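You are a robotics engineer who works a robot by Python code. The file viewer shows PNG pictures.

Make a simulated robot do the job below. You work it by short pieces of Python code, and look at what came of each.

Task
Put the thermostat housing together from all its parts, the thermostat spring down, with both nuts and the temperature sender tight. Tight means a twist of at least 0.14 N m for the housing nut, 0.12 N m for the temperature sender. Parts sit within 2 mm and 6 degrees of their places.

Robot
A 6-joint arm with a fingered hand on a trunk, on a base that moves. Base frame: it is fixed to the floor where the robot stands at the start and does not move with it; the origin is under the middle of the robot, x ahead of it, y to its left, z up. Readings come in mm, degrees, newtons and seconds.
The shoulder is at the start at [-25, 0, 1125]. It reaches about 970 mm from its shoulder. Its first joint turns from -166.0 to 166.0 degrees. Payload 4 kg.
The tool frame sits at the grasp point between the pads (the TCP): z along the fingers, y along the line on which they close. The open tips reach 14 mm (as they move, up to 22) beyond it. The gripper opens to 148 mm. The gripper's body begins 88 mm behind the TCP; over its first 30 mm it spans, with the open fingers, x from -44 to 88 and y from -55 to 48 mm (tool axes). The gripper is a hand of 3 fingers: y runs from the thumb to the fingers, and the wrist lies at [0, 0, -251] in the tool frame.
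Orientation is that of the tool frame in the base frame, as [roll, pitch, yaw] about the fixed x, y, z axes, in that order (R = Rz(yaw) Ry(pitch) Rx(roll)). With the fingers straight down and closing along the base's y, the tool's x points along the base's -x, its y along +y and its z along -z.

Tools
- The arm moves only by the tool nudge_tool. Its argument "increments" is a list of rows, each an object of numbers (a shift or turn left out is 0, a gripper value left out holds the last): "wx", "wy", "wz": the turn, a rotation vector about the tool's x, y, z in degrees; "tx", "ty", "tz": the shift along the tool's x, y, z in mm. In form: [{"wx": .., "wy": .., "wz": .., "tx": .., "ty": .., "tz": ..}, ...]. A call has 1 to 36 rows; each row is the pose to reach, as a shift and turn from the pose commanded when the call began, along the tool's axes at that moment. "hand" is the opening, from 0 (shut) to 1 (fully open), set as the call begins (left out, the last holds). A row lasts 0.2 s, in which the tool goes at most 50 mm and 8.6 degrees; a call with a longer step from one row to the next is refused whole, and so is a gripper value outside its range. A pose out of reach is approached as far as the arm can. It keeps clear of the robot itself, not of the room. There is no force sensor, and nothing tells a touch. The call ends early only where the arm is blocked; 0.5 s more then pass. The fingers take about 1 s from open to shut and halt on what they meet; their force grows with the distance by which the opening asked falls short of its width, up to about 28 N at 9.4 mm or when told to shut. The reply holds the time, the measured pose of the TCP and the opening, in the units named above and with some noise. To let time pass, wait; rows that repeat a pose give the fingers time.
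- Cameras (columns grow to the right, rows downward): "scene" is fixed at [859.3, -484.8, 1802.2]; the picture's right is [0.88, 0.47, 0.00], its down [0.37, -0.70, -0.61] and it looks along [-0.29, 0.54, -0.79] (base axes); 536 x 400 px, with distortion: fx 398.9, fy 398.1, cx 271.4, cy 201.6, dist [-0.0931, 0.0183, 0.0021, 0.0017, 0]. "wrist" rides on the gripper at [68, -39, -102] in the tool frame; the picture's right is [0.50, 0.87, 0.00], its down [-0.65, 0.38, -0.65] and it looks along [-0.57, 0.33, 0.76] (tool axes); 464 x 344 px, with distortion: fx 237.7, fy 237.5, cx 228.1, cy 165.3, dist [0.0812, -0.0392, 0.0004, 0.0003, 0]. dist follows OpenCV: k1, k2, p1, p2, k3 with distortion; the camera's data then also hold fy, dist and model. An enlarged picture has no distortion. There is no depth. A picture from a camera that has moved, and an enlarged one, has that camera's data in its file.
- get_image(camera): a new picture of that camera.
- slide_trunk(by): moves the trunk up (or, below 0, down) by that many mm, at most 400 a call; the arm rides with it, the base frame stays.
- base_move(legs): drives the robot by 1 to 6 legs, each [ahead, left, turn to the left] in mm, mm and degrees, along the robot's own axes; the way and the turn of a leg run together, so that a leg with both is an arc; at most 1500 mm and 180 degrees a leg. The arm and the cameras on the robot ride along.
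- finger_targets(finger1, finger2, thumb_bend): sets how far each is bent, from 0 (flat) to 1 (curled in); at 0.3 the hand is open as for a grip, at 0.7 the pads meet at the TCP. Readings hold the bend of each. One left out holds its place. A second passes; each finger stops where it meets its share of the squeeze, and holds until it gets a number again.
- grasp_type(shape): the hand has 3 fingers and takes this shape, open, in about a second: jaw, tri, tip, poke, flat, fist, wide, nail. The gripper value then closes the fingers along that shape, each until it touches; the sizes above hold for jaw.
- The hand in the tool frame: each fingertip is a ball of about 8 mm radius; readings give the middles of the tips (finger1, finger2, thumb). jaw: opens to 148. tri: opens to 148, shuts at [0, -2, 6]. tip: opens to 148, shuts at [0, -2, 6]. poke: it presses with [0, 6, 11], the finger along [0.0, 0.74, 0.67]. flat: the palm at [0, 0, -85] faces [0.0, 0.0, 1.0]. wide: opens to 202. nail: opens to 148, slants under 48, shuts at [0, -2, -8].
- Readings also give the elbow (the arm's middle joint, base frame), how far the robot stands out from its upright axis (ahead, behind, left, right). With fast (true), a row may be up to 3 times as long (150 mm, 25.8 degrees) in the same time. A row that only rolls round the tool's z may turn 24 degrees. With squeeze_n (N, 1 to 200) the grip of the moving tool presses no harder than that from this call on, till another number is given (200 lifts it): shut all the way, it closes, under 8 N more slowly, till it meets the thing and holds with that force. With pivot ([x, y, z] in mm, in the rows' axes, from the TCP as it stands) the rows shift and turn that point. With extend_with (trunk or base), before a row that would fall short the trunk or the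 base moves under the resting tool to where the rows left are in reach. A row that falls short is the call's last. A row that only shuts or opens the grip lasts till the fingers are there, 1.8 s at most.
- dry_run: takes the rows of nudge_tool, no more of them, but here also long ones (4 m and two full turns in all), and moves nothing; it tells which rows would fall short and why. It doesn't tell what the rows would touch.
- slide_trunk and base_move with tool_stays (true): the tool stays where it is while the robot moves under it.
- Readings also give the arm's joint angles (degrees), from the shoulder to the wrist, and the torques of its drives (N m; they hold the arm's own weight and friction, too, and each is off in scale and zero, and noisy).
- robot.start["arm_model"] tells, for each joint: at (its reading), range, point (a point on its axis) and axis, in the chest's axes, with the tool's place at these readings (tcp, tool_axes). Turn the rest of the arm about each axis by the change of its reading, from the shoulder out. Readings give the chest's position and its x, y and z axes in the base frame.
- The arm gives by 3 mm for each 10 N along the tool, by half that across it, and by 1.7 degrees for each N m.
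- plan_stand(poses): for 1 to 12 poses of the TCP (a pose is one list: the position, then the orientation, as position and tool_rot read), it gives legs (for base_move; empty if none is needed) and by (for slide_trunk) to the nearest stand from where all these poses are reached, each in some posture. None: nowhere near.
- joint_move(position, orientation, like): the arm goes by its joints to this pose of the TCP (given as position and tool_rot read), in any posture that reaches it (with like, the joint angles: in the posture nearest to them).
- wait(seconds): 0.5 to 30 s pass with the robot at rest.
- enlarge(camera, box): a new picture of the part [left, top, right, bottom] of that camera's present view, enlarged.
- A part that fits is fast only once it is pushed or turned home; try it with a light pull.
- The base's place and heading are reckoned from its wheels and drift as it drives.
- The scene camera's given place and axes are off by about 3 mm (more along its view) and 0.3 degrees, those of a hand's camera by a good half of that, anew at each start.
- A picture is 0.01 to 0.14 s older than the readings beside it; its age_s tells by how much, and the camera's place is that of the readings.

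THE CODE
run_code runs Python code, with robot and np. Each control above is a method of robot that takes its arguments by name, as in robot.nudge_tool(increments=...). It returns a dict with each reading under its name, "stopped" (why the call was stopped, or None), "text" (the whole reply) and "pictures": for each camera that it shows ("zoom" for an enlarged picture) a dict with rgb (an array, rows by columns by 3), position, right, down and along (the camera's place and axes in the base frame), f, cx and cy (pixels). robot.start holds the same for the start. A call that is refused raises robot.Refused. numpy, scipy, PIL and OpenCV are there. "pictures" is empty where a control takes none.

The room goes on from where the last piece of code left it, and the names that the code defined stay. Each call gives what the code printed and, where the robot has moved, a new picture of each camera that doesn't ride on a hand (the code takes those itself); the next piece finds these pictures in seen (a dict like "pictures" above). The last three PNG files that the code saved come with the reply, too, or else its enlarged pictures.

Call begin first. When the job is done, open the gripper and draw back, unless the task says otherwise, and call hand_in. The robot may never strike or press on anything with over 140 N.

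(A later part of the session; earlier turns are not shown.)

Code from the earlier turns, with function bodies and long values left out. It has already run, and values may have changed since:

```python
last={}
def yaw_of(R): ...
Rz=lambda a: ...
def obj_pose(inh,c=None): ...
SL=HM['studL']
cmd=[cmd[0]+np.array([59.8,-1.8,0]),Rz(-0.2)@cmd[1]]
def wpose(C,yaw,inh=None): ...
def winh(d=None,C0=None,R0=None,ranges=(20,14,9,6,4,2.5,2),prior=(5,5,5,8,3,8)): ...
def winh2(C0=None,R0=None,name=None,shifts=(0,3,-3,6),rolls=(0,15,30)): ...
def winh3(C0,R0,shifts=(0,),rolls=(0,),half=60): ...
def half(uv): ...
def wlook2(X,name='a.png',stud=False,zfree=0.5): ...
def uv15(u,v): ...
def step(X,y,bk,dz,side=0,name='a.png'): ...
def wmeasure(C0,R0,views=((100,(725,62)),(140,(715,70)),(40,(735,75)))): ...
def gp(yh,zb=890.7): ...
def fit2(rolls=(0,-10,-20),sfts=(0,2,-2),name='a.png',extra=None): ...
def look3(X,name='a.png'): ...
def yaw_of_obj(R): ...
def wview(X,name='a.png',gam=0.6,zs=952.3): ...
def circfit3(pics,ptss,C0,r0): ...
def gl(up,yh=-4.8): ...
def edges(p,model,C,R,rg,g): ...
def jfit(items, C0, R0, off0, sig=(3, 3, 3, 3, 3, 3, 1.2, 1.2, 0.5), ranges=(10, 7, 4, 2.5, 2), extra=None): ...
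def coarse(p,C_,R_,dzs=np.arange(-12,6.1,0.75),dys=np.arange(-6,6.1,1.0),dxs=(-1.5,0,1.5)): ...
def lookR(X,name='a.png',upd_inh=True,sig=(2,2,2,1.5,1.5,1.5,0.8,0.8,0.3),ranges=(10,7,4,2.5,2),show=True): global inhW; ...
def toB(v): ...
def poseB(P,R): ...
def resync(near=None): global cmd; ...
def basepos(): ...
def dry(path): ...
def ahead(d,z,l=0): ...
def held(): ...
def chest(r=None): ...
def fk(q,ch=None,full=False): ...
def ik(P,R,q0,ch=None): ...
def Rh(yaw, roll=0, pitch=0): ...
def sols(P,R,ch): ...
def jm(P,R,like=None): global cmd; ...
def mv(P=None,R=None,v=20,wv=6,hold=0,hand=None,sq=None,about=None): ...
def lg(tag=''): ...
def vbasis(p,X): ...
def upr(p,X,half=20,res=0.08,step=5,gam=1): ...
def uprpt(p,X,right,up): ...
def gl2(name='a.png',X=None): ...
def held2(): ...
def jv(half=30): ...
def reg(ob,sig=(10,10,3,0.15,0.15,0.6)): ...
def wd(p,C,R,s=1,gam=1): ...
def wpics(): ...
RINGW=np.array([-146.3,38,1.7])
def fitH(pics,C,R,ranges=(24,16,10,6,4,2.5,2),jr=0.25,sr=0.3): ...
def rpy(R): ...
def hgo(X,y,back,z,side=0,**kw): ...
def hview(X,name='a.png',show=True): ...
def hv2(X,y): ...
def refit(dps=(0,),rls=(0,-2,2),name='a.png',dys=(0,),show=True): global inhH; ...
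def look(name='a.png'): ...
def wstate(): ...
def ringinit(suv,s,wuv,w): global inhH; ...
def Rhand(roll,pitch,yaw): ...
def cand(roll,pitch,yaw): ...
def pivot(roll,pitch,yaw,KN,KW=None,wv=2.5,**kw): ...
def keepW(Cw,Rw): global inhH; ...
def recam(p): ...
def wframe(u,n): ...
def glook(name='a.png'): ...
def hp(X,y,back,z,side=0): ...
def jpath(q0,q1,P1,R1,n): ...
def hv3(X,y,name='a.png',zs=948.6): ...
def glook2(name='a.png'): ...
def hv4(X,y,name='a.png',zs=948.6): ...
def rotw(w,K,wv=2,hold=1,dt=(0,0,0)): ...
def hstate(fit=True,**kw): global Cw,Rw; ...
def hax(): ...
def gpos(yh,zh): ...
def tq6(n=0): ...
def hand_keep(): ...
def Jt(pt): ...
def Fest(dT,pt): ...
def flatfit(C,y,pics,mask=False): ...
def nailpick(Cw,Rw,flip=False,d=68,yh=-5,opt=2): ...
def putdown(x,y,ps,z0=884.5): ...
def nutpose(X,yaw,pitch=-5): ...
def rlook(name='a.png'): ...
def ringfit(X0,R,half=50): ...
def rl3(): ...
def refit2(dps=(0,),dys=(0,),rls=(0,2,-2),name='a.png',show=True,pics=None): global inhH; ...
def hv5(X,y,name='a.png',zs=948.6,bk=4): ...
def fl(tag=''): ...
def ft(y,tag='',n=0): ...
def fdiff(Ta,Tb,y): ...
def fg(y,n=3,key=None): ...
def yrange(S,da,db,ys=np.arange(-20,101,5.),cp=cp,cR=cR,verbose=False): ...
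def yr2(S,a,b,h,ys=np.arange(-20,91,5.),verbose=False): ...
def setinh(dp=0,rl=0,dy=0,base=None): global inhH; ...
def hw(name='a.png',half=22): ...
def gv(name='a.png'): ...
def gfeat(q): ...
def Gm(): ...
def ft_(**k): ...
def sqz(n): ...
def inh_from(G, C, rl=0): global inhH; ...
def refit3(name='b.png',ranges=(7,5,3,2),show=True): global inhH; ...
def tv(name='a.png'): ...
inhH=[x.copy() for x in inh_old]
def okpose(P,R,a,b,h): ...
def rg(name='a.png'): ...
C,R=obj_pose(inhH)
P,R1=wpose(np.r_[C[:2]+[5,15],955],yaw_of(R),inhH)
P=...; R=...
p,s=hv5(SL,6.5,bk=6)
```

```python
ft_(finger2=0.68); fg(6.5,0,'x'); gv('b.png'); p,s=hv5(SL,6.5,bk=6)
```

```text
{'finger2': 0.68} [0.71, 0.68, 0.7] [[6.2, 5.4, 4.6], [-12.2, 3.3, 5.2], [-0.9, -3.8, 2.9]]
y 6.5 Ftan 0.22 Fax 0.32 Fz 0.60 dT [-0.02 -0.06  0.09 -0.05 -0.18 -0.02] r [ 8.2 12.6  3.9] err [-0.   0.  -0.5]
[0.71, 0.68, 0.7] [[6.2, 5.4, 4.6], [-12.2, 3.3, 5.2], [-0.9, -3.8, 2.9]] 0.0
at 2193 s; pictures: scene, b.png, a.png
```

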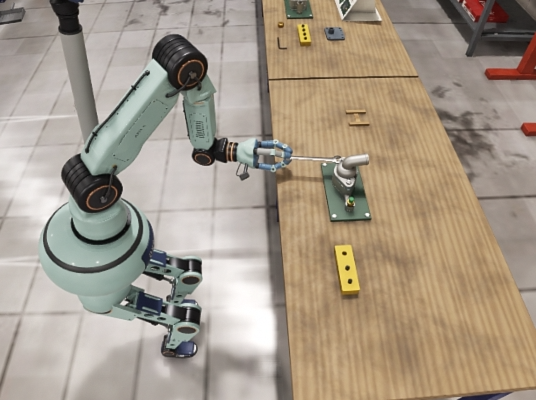

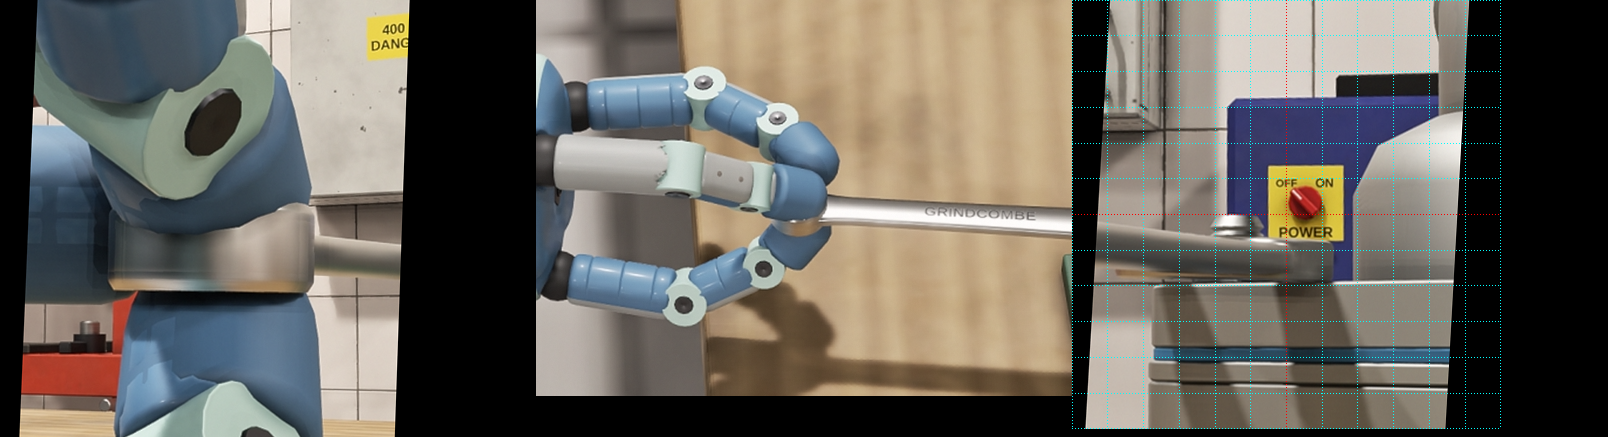

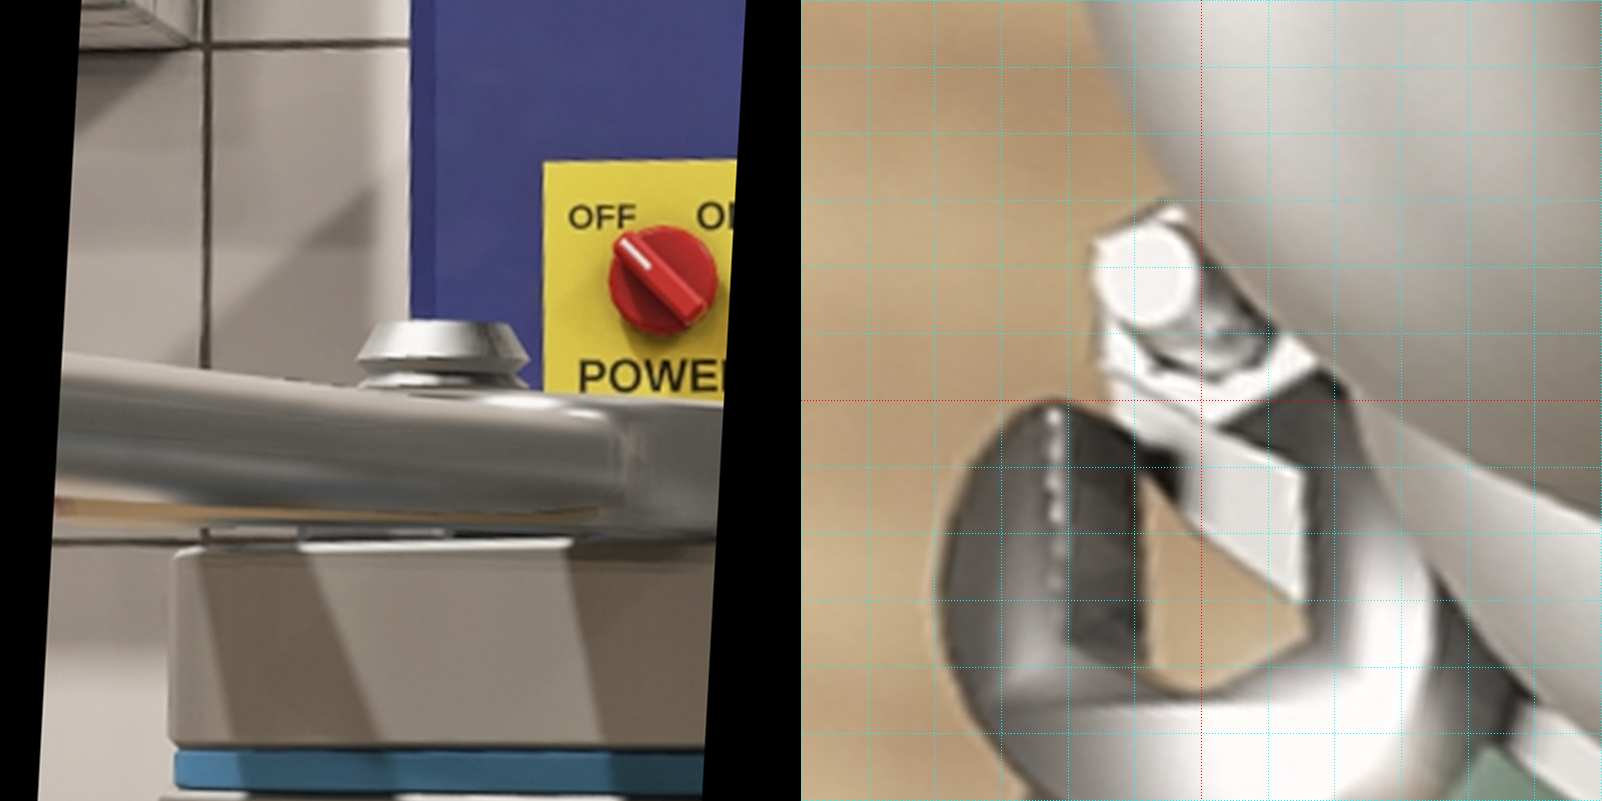

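```python
C,R=obj_pose(inhH); G=C+R@RINGW; n=Rz(6.5)[:,1]
Cn=C+2.55*n+np.array([0,0,0.3]); Gn=G+0.3*n+np.array([0,0,-2.5])
inh_from(cmd[1].T@(Gn-cmd[0]),cmd[1].T@(Cn-cmd[0]),rl=2.0)
hgo(SL,6.7,15.5,948.6,side=0,v=1.5,wv=1); fg(6.7,1,'x'); p,s=hv5(SL,6.7,bk=6); print(last['fingertips'])
```

```text
[ 1.7  -4.31  4.99]
y 6.7 Ftan 0.12 Fax 0.52 Fz 0.42 dT [ 0.19  0.31  0.05 -0.05 -0.1  -0.02] r [ 8.2 12.6  3.9] err [-2.3  0.5 -1. ]
[[6.2, 5.4, 4.6], [-12.2, 3.3, 5.2], [-0.9, -3.8, 2.9]]
at 2194 s; pictures: scene, a.png
```

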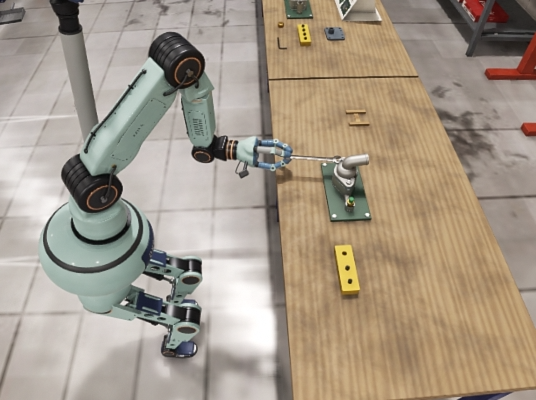

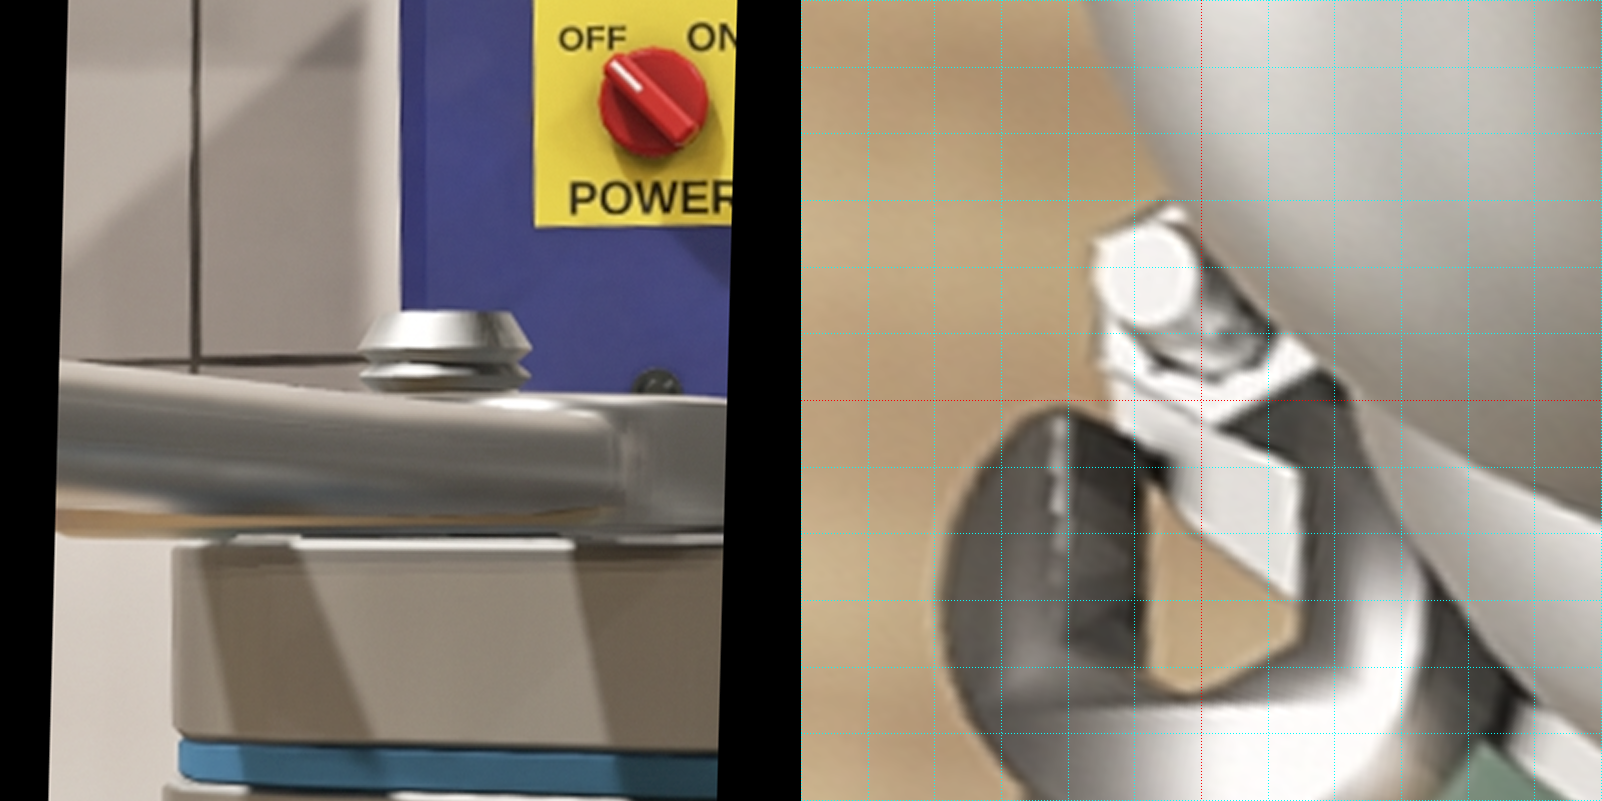

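```python
hgo(SL,6.7,15.5,951.0,side=0,v=1.5); fg(6.7,0,'x'); hgo(SL,6.7,15.5,951.0,side=-2.0,v=1.5); fg(6.7,1,'x'); p,s=hv5(SL,6.7,bk=6); print(last['fingertips'])
```

```text
y 6.7 Ftan 0.27 Fax -0.40 Fz 0.36 dT [-0.29  0.33  0.01 -0.03 -0.09 -0.04] r [ 8.2 12.6  3.9] err [-1.8 -0.1 -0.4]
y 6.7 Ftan 0.04 Fax -0.00 Fz 0.03 dT [ 0.    0.23 -0.02 -0.01  0.    0.02] r [ 8.2 12.6  3.9] err [-1.1 -0.4 -1.6]
[[6.2, 5.4, 4.6], [-12.2, 3.3, 5.2], [-0.9, -3.8, 2.9]]
at 2195 s; pictures: scene, a.png
```

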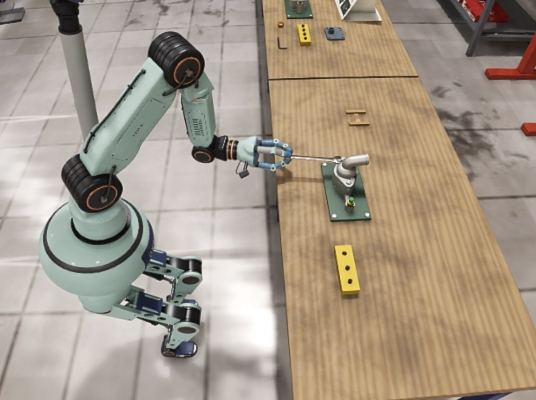

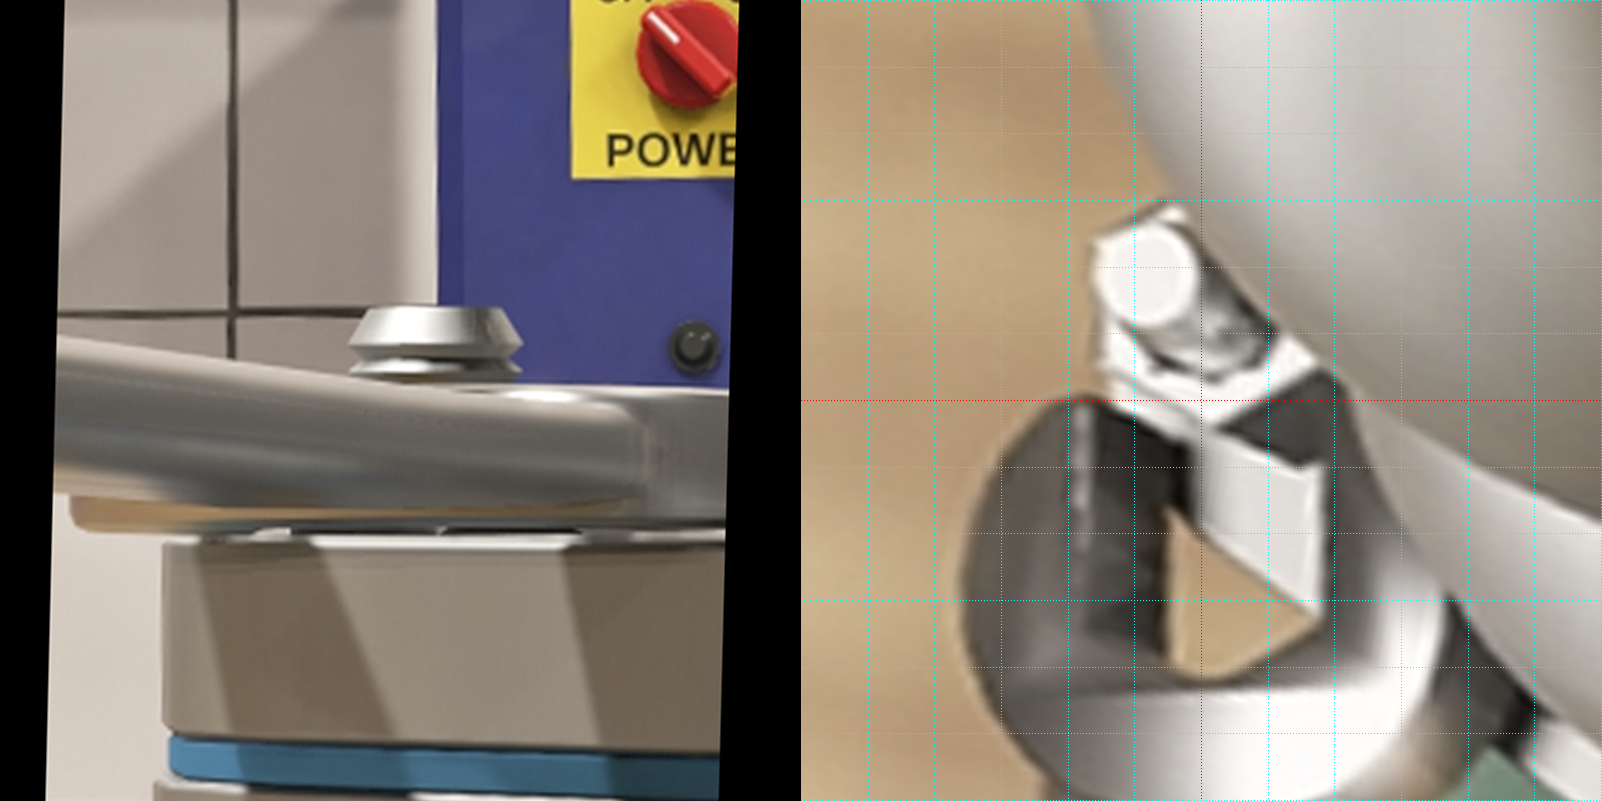

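```python
hgo(SL,6.3,15,951.0,side=-2.75,v=1.5); hgo(SL,6.3,10,951.0,side=-2.75,v=1.7); fg(6.3,0,'x'); p,s=hv5(SL,6.3,bk=6); print(last['fingertips'])
```

```text
y 6.3 Ftan 0.15 Fax 0.76 Fz 0.60 dT [-0.16  0.8  -0.49  0.01 -0.15 -0.  ] r [ 9.6 10.9  2.7] err [-2.   0.2 -1.6]
[[7.0, 6.5, 3.0], [-9.7, 5.0, 4.4], [0.5, -2.7, 2.0]]
at 2197 s; pictures: scene, a.png
```

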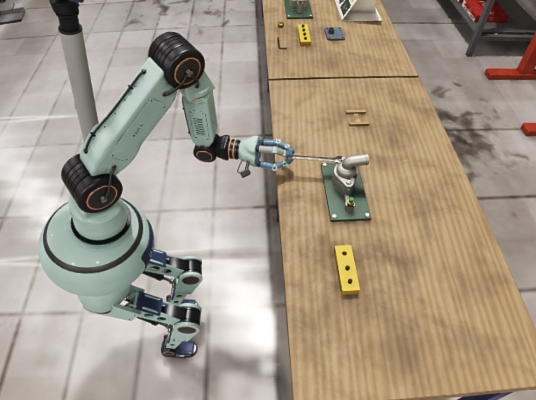

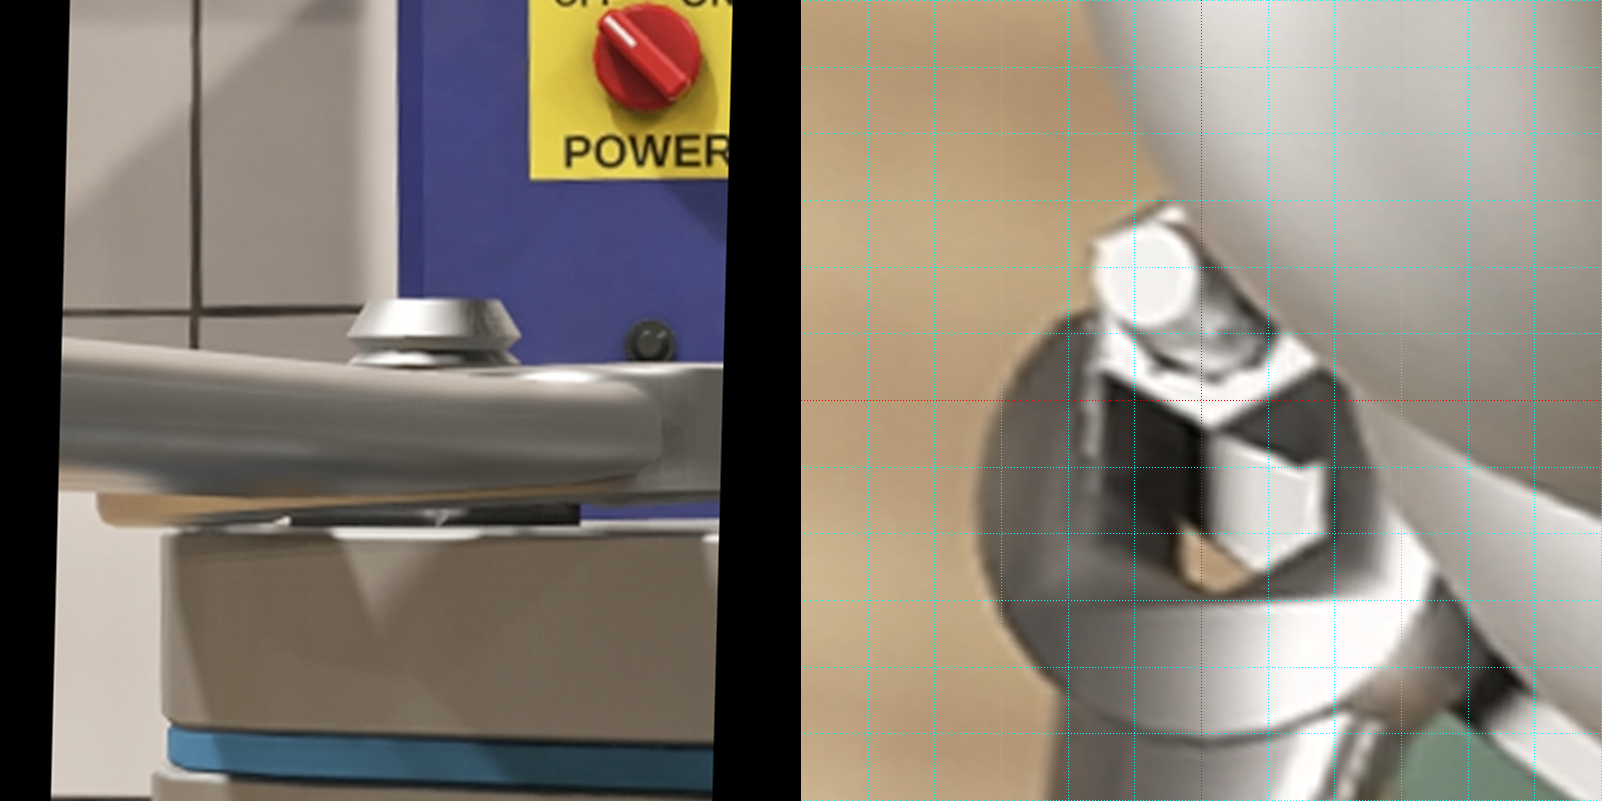

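```python
setinh(0,-2,0); hgo(SL,6.3,2.3,950.6,side=-2.75,v=2); fg(6.3,1,'x'); p,s=hv5(SL,6.3,bk=4); gv('b.png')
```

```text
[ -6.7   5.6 155.6] [-1.94  0.5   6.29]
y 6.3 Ftan 0.19 Fax 0.15 Fz 0.38 dT [ 0.05  0.55  0.06 -0.06 -0.09 -0.  ] r [ 9.6 10.9  2.7] err [-1.4 -0.1 -0.8]
[0.7, 0.69, 0.71] [[7.0, 6.5, 3.0], [-9.7, 5.0, 4.4], [0.5, -2.7, 2.0]] 0.0
at 2198 s; pictures: scene, a.png, b.png
```

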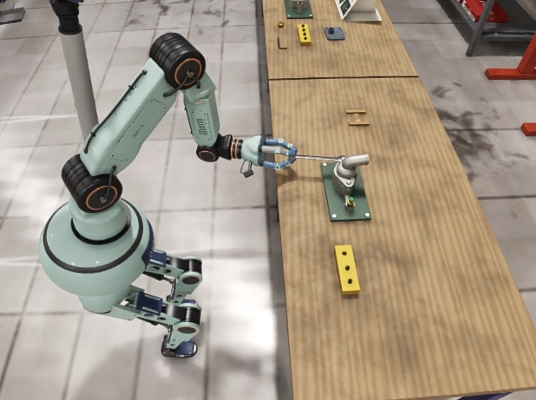

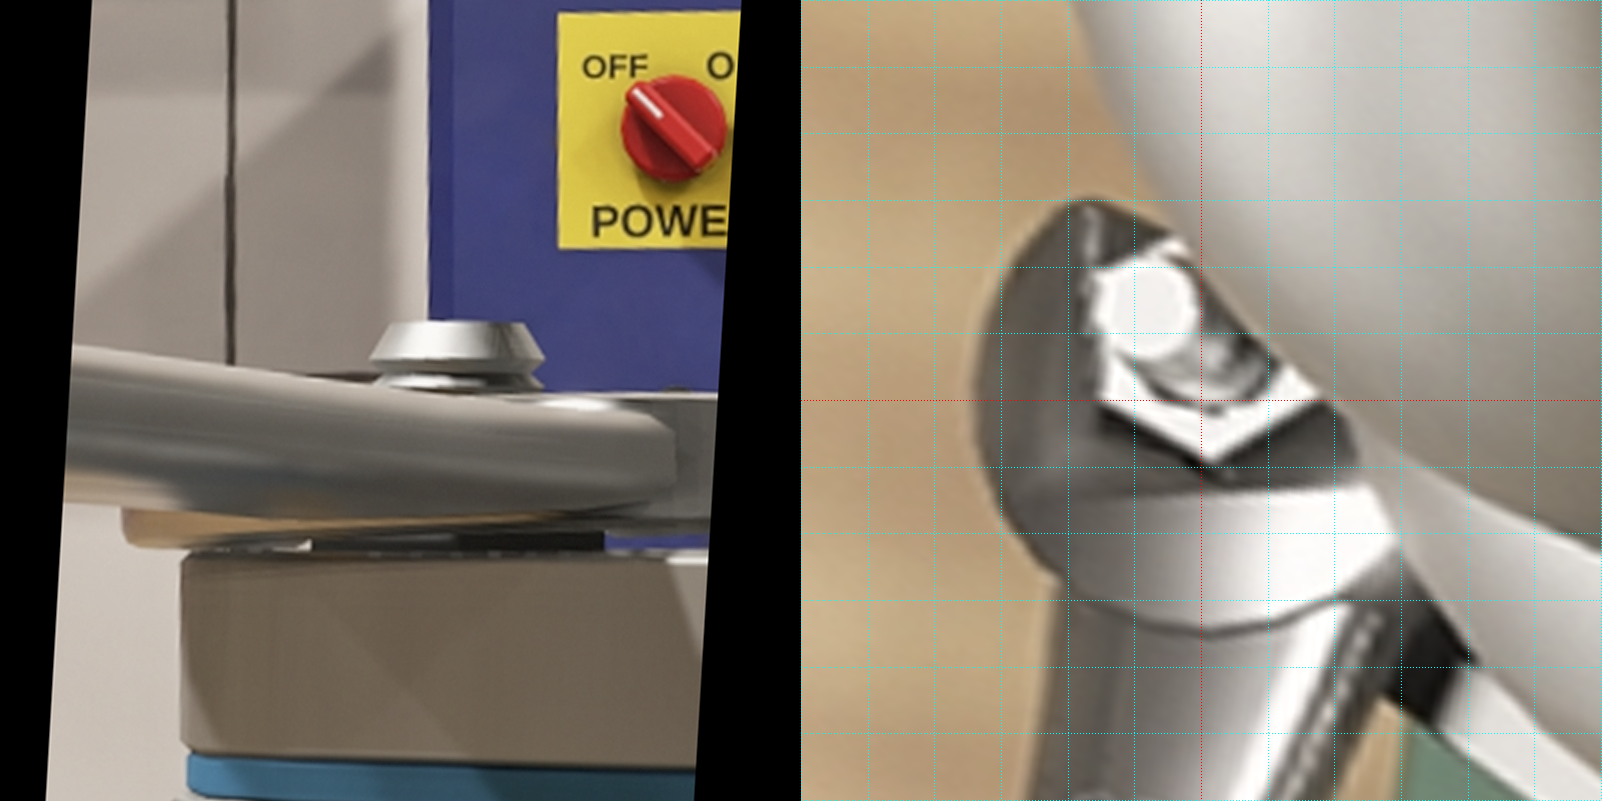

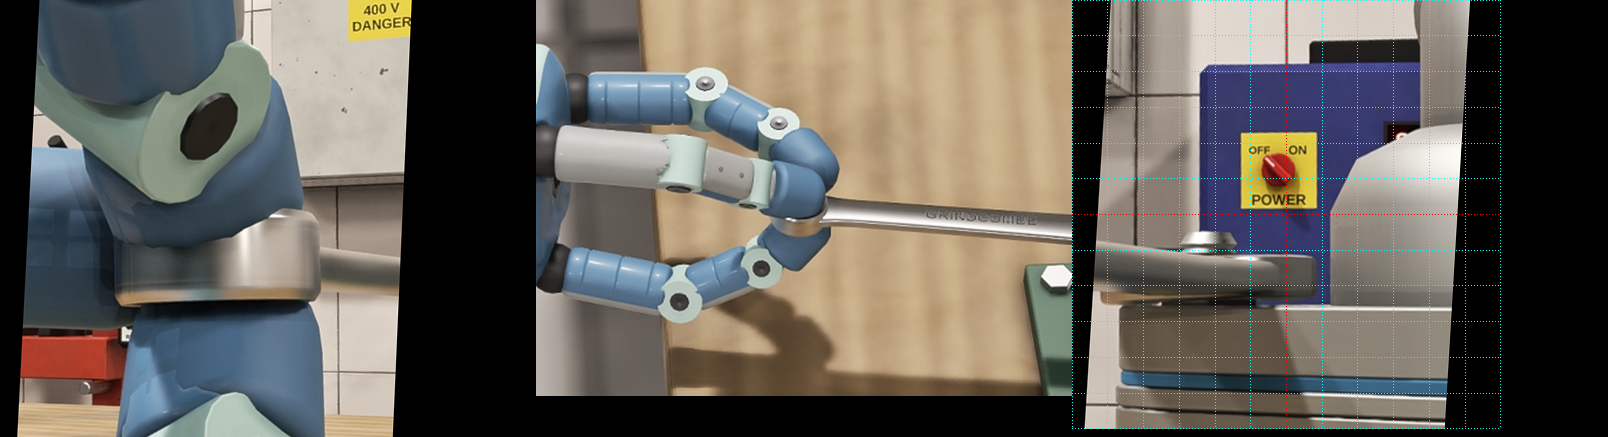

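```python
setinh(0,-1.5,0)
for y in [2,-2,-6,-10,-14,-18,-22]:
    hgo(SL,y,2.8,950.2,side=-2.75,v=6,wv=2); f=fg(y,1)
    if f>2.3: break
hv5(SL,y); gv('b.png'); lg()
```

```text
[ -6.6   5.5 155.6] [-1.45  0.38  6.3 ]
y 2 Ftan 0.65 Fax -0.73 Fz 0.35 dT [-0.41  0.7   0.14 -0.15 -0.09  0.01] r [10.   9.1  2.7] err [-0.8 -1.9 -1. ]
y -2 Ftan 0.78 Fax -1.07 Fz 0.61 dT [-0.51  0.37  0.52 -0.17 -0.18 -0.01] r [10.   9.1  2.7] err [-1.8 -0.3  0.5]
y -6 Ftan 0.44 Fax 1.59 Fz 0.20 dT [ 0.49  0.56 -0.18 -0.15 -0.07  0.03] r [10.2 13.2  1.6] err [-2.4  0.8 -0.5]
y -10 Ftan 0.62 Fax -0.54 Fz 0.67 dT [-0.31  0.36  0.64 -0.13 -0.2  -0.04] r [10.2 12.2  0.7] err [-0.1 -0.9 -2.2]
y -14 Ftan 0.86 Fax -0.50 Fz 0.57 dT [-0.41  0.34  0.65 -0.19 -0.2   0.01] r [10.2 14.3  0.9] err [ 0.4 -0.3 -0.5]
y -18 Ftan 0.90 Fax -2.10 Fz 0.56 dT [-1.21  0.94  0.52 -0.15 -0.17  0.01] r [10.2 13.3  0.9] err [-0.3  0.6 -0.5]
y -22 Ftan 0.86 Fax -3.24 Fz 0.49 dT [-1.84  0.63  0.9  -0.13 -0.15 -0.  ] r [10.2 13.3  0.9] err [-0.8  0.8 -1.2]
[0.7, 0.68, 0.72] [[8.3, 6.0, 3.9], [-11.3, 7.1, 5.5], [0.1, -0.9, 0.9]] 0.0
 t 2208.7 P [619.1  42.1 949. ] err [-0.8  0.8 -1.2] [0.  0.3 0.5] tq [ -5.6  -21.73  -4.33  -0.95   1.02  -0.07] r [10.2 13.3  0.9] tz [3.9 5.5 0.9] q [-46.  48.  94. -97.  95.   5.]
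at 2209 s; pictures: scene, a.png, b.png
```

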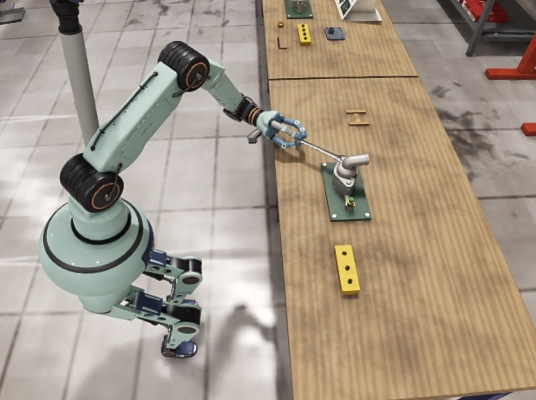

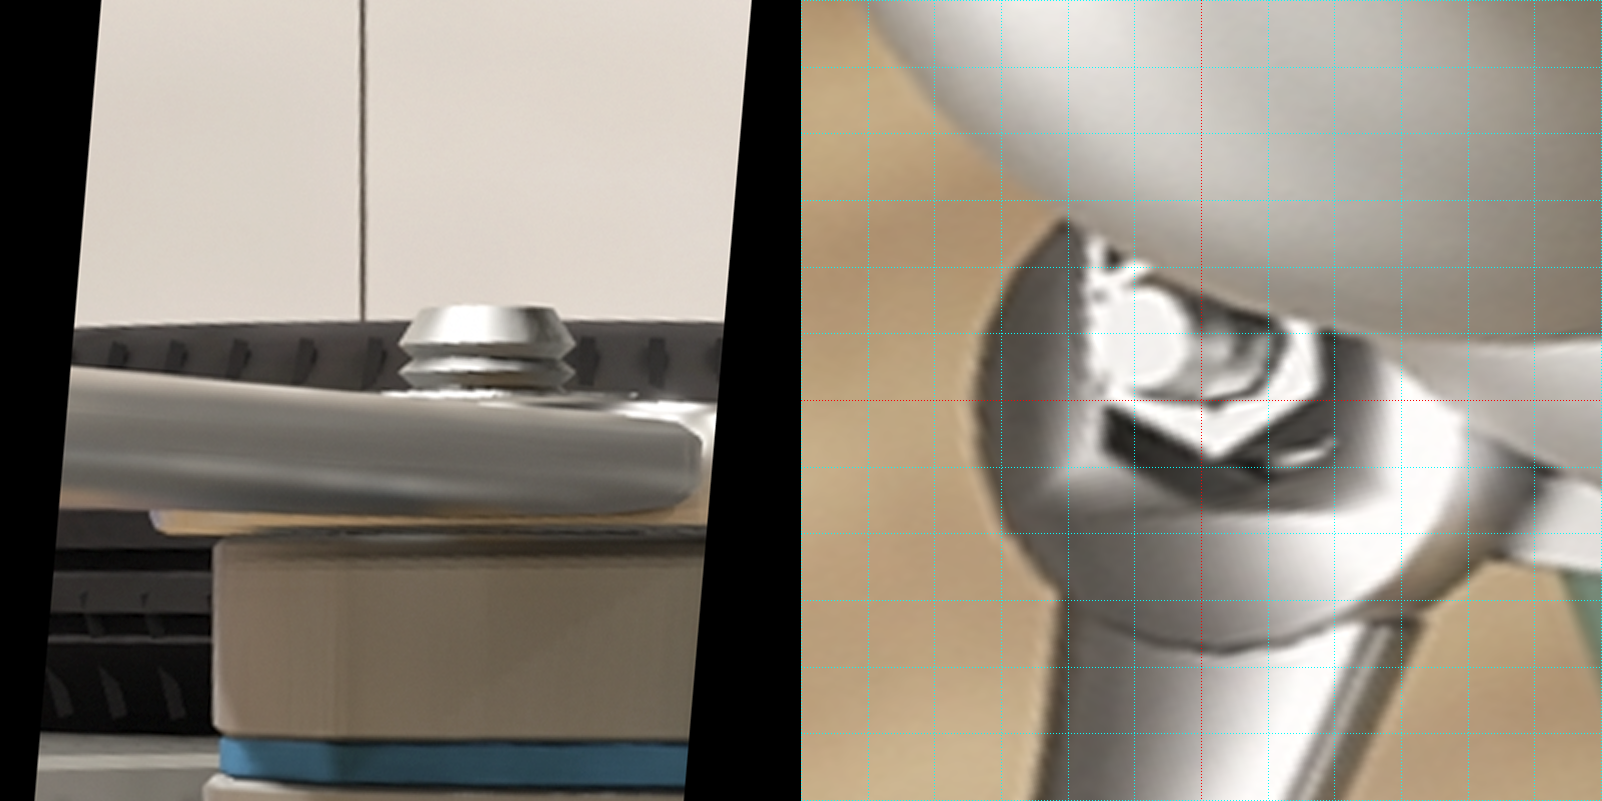

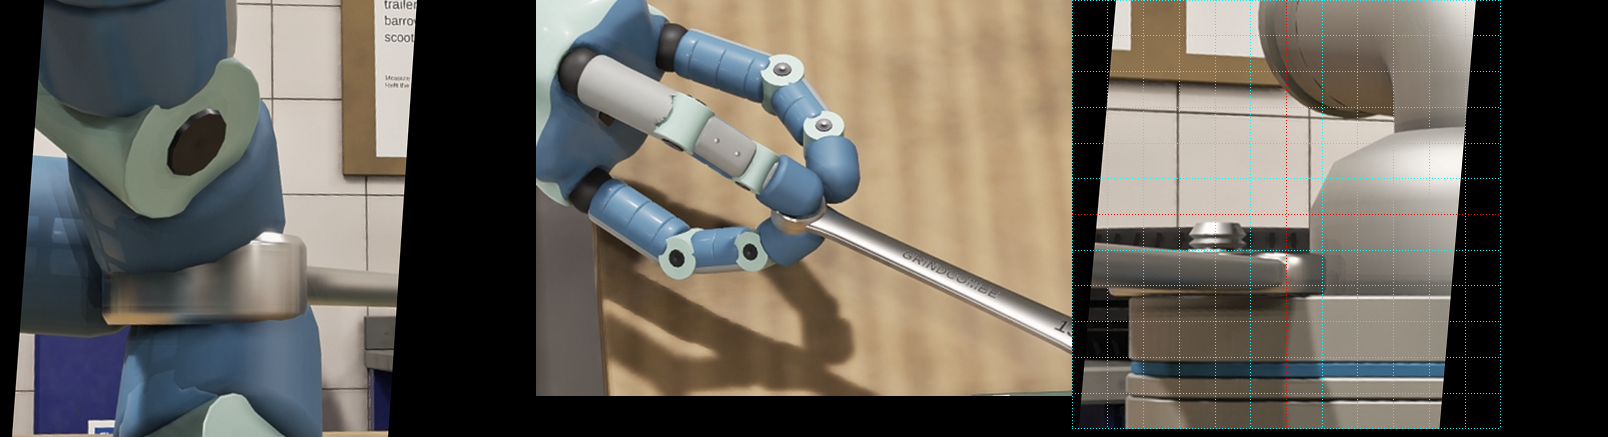

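```python
for y in [-26,-30,-34,-38,-42,-45.5]:
    hgo(SL,y,1.5,950.8,side=-2.75,v=6,wv=2); f=fg(y,1)
    if f>2.5: break
fg(y,4,'L'); hv5(SL,y); gv('b.png'); lg()
```

```text
y -26 Ftan 0.87 Fax -0.52 Fz 0.34 dT [-0.46  0.15  1.1  -0.21 -0.18  0.  ] r [10.2 12.9  0.9] err [-1.4 -0.1 -0.9]
y -30 Ftan 1.28 Fax -1.63 Fz 0.56 dT [-1.18  0.68  0.96 -0.23 -0.26  0.02] r [10.2 12.9  0.9] err [-0.5 -1.  -2.4]
y -34 Ftan 1.42 Fax -1.65 Fz 0.45 dT [-1.26  0.18  1.14 -0.24 -0.29  0.04] r [10.2 12.9  0.9] err [-1. -1. -2.]
y -38 Ftan 1.23 Fax -2.87 Fz 0.61 dT [-1.96  0.65  1.13 -0.14 -0.27 -0.  ] r [10.2 12.9  0.9] err [-1.9 -0.   0.2]
y -42 Ftan 1.52 Fax -3.15 Fz 0.51 dT [-2.18  0.51  1.36 -0.18 -0.31 -0.  ] r [10.2 12.9  0.9] err [-1.2 -1.1  0.4]
y -45.5 Ftan 1.49 Fax -3.95 Fz 0.53 dT [-2.69  0.41  1.77 -0.13 -0.29 -0.01] r [10.2 12.9  0.9] err [-0.8 -0.7 -1. ]
y -45.5 Ftan 1.54 Fax -4.07 Fz 0.71 dT [-2.76  0.6   1.5  -0.09 -0.33 -0.01] r [10.2 12.9  0.9] err [-0.7 -0.6 -1. ]
[0.7, 0.68, 0.72] [[8.3, 6.0, 3.9], [-11.0, 6.7, 5.0], [0.1, -0.9, 0.9]] 0.0
 t 2216.9 P [668.3  83.6 949.6] err [-0.7 -0.6 -1. ] [-0.2  0.2  0. ] tq [ -7.12 -26.05  -6.81  -1.27   0.41  -0.09] r [10.2 12.9  0.9] tz [3.9 5.  0.9] q [-44.  74.  35. -89. 110. -27.]
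at 2217 s; pictures: scene, a.png, b.png
```

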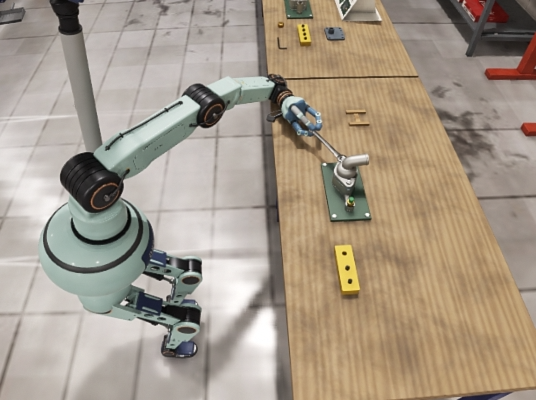

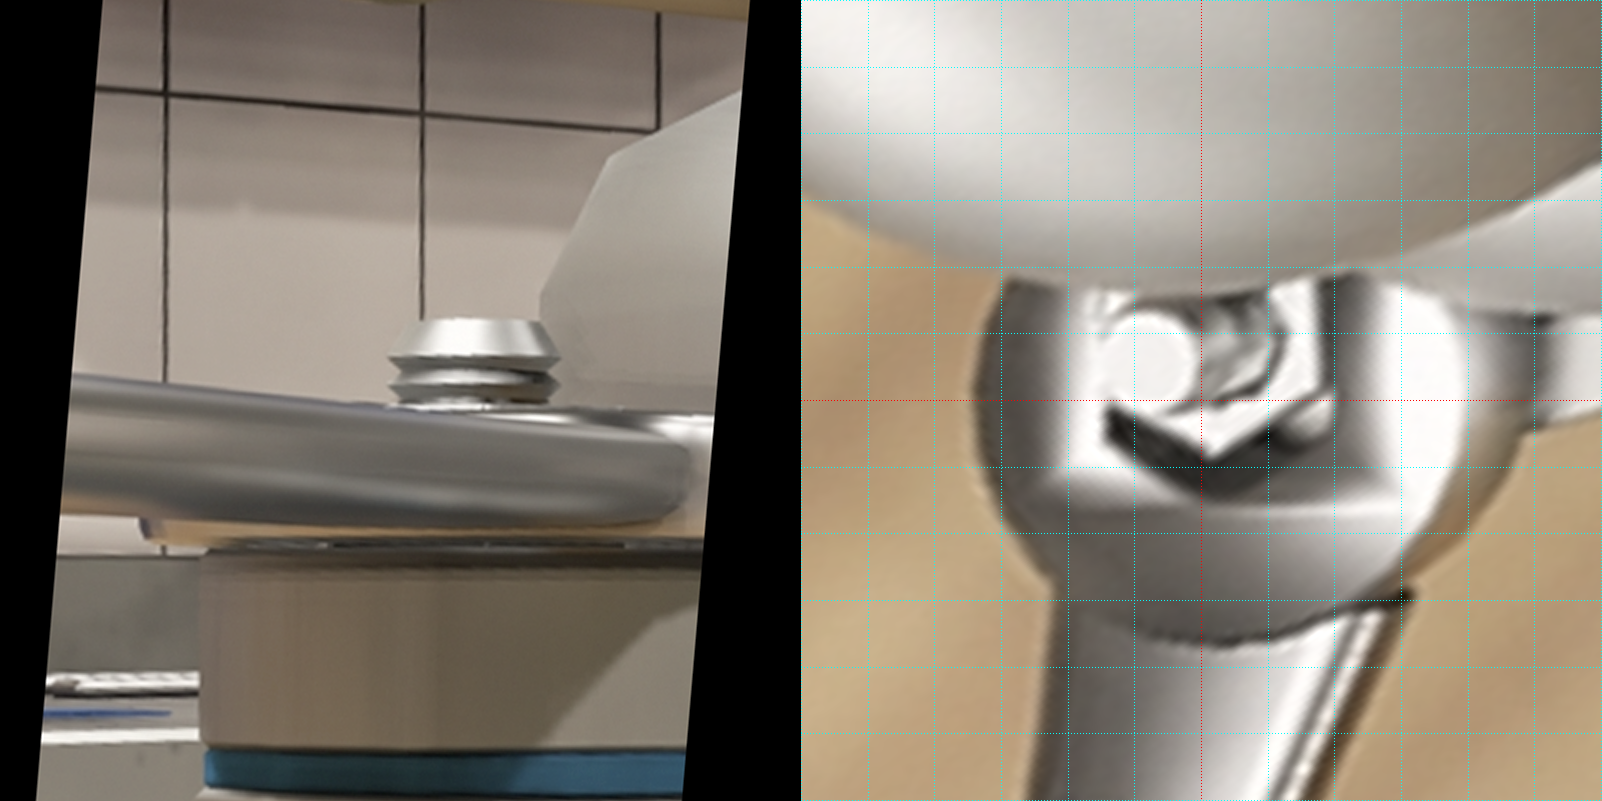

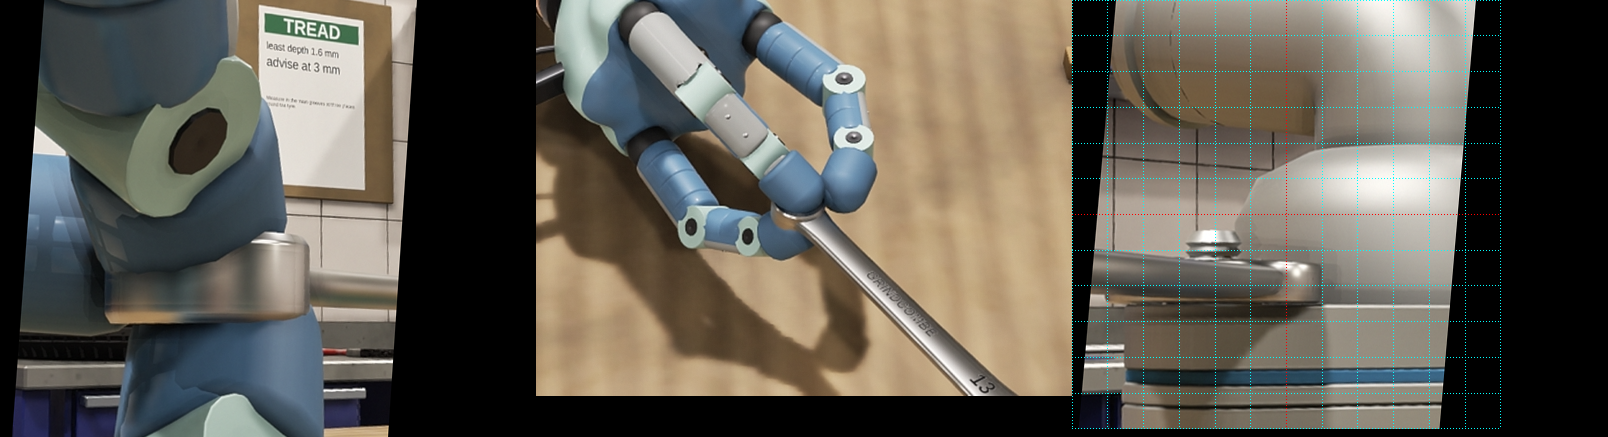

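```python
hgo(SL,-42.3,2.0,950.8,side=-2.75,v=6,wv=1.7); fg(-42.3,4,'U'); hv5(SL,-42.3)
b=basepos()
for d in ((50,50),(70,70),(60,90),(90,60)):
    print(d,[(y,okpose(*hp(SL,y,2,950.8,-2.75),b[0]+d[0],b[1]+d[1],0)[1][[2,3,4]].tolist()) for y in (-42,-55,-65,-72)])
```

```text
y -42.3 Ftan 0.08 Fax 0.02 Fz 0.61 dT [ 0.05  0.8   1.45  0.01 -0.09 -0.  ] r [10.2 12.9  0.9] err [-1.5  0.6 -0.2]
(50, 50) [(-42, [76.0, -84.0, 105.0]), (-55, [41.0, -83.0, 115.0]), (-65, [12.0, -89.0, 119.0]), (-72, [12.0, -88.0, 120.0])]
(70, 70) [(-42, [84.0, -83.0, 105.0]), (-55, [56.0, -80.0, 114.0]), (-65, [12.0, -88.0, 122.0]), (-72, [12.0, -87.0, 123.0])]
(60, 90) [(-42, [86.0, -84.0, 103.0]), (-55, [58.0, -80.0, 112.0]), (-65, [12.0, -89.0, 121.0]), (-72, [12.0, -88.0, 121.0])]
(90, 60) [(-42, [86.0, -81.0, 106.0]), (-55, [59.0, -78.0, 115.0]), (-65, [12.0, -88.0, 125.0]), (-72, [12.0, -87.0, 125.0])]
at 2219 s; pictures: scene, a.png
```

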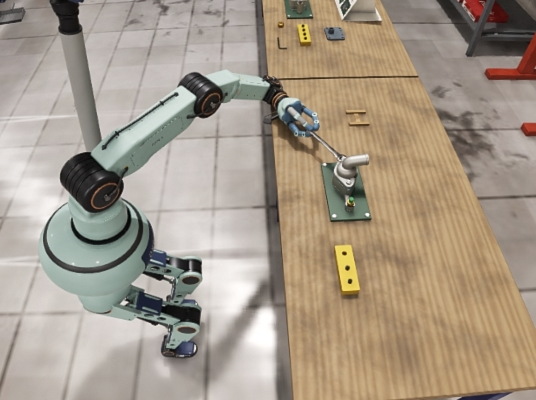

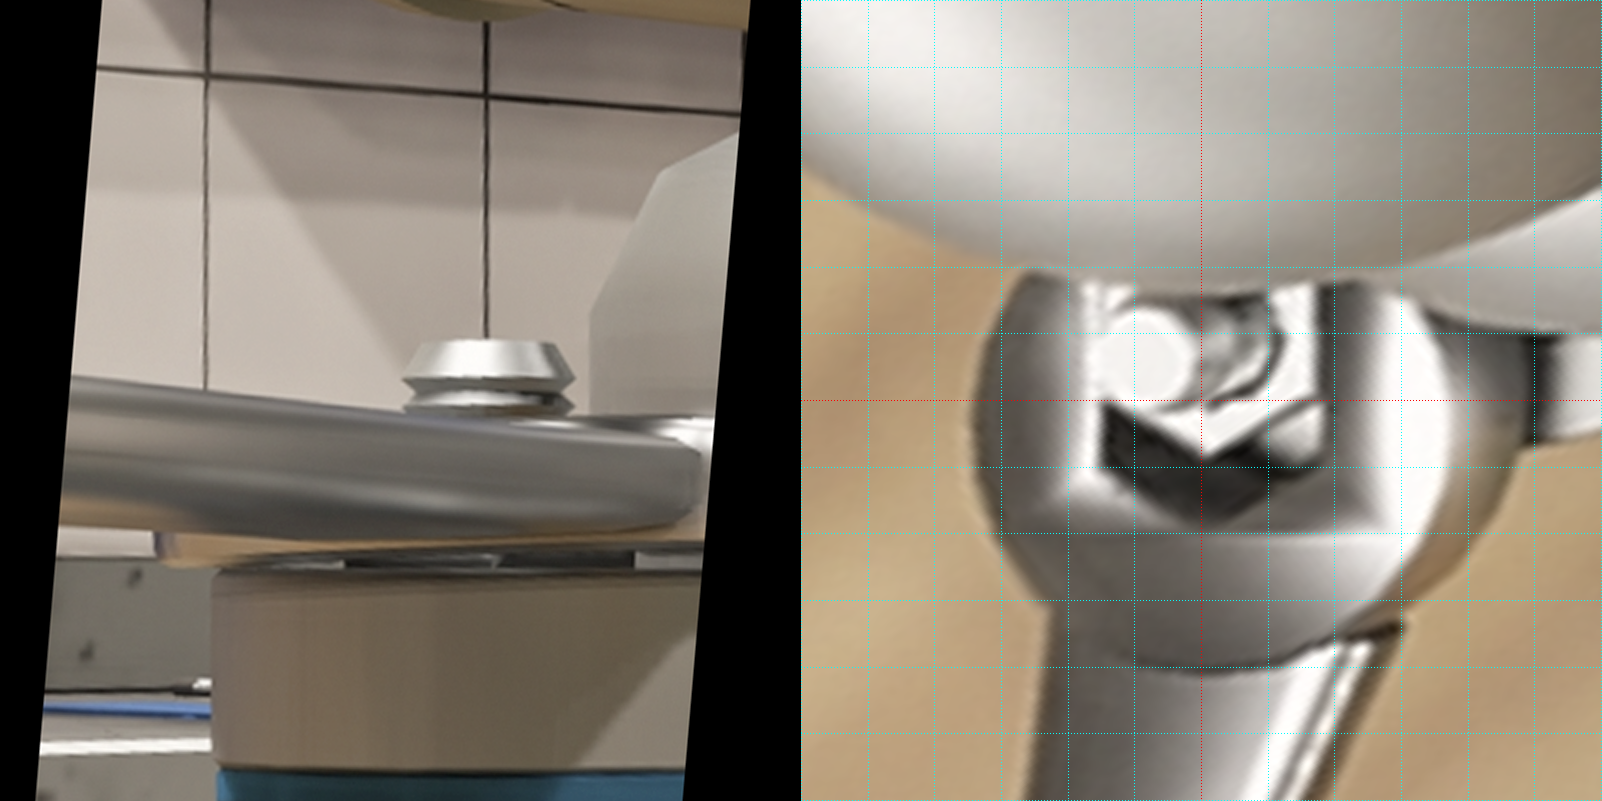

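```python
Gtool=inhH[0]+inhH[1]@RINGW; print(Gtool)
Gt2=np.array([3.5,2.5,2.5])   # midpoint of the two tips in the hole
def hpd(y,dl,back=1.5,z=950.8,side=-2.75):
    P,R=hp(SL,y,back,z,side); G=P+R@Gt2; R2=Rz(dl)@R; return G-R2@Gt2,R2
for y,dl in ((-42.3,25),(-55,25),(-65,25),(-68,25),(-70,30)): print(y,dl,okpose(*hpd(y,dl),*basepos()))
P,R=hpd(-42.3,12); mv(P,R,about=Gt2,wv=3); fg(-42.3,1,'x'); gv('b.png'); hv5(SL,-42.3)
```

```text
[ 1.7  -4.31  4.99]
-42.3 25 (np.True_, array([ -44.,   51.,   86., -102.,   91.,   -1.]))
-55 25 (np.True_, array([-44.,  63.,  58., -94.,  97., -16.]))
-65 25 (np.False_, array([-42.,  84.,  12., -95., 102., -41.]))
-68 25 (np.False_, array([-42.,  84.,  12., -94., 102., -41.]))
-70 30 (np.False_, array([-42.,  84.,  12., -95., 100., -41.]))
y -42.3 Ftan 0.36 Fax 0.33 Fz 0.45 dT [ 0.25  0.4   1.34 -0.07 -0.12  0.01] r [10.2 11.5  0.8] err [ 0.2 -0.5 -0.1]
[0.7, 0.69, 0.73] [[8.3, 6.0, 3.9], [-11.5, 0.2, 4.8], [0.4, 0.7, 1.6]] 0.0
at 2222 s; pictures: scene, b.png, a.png
```

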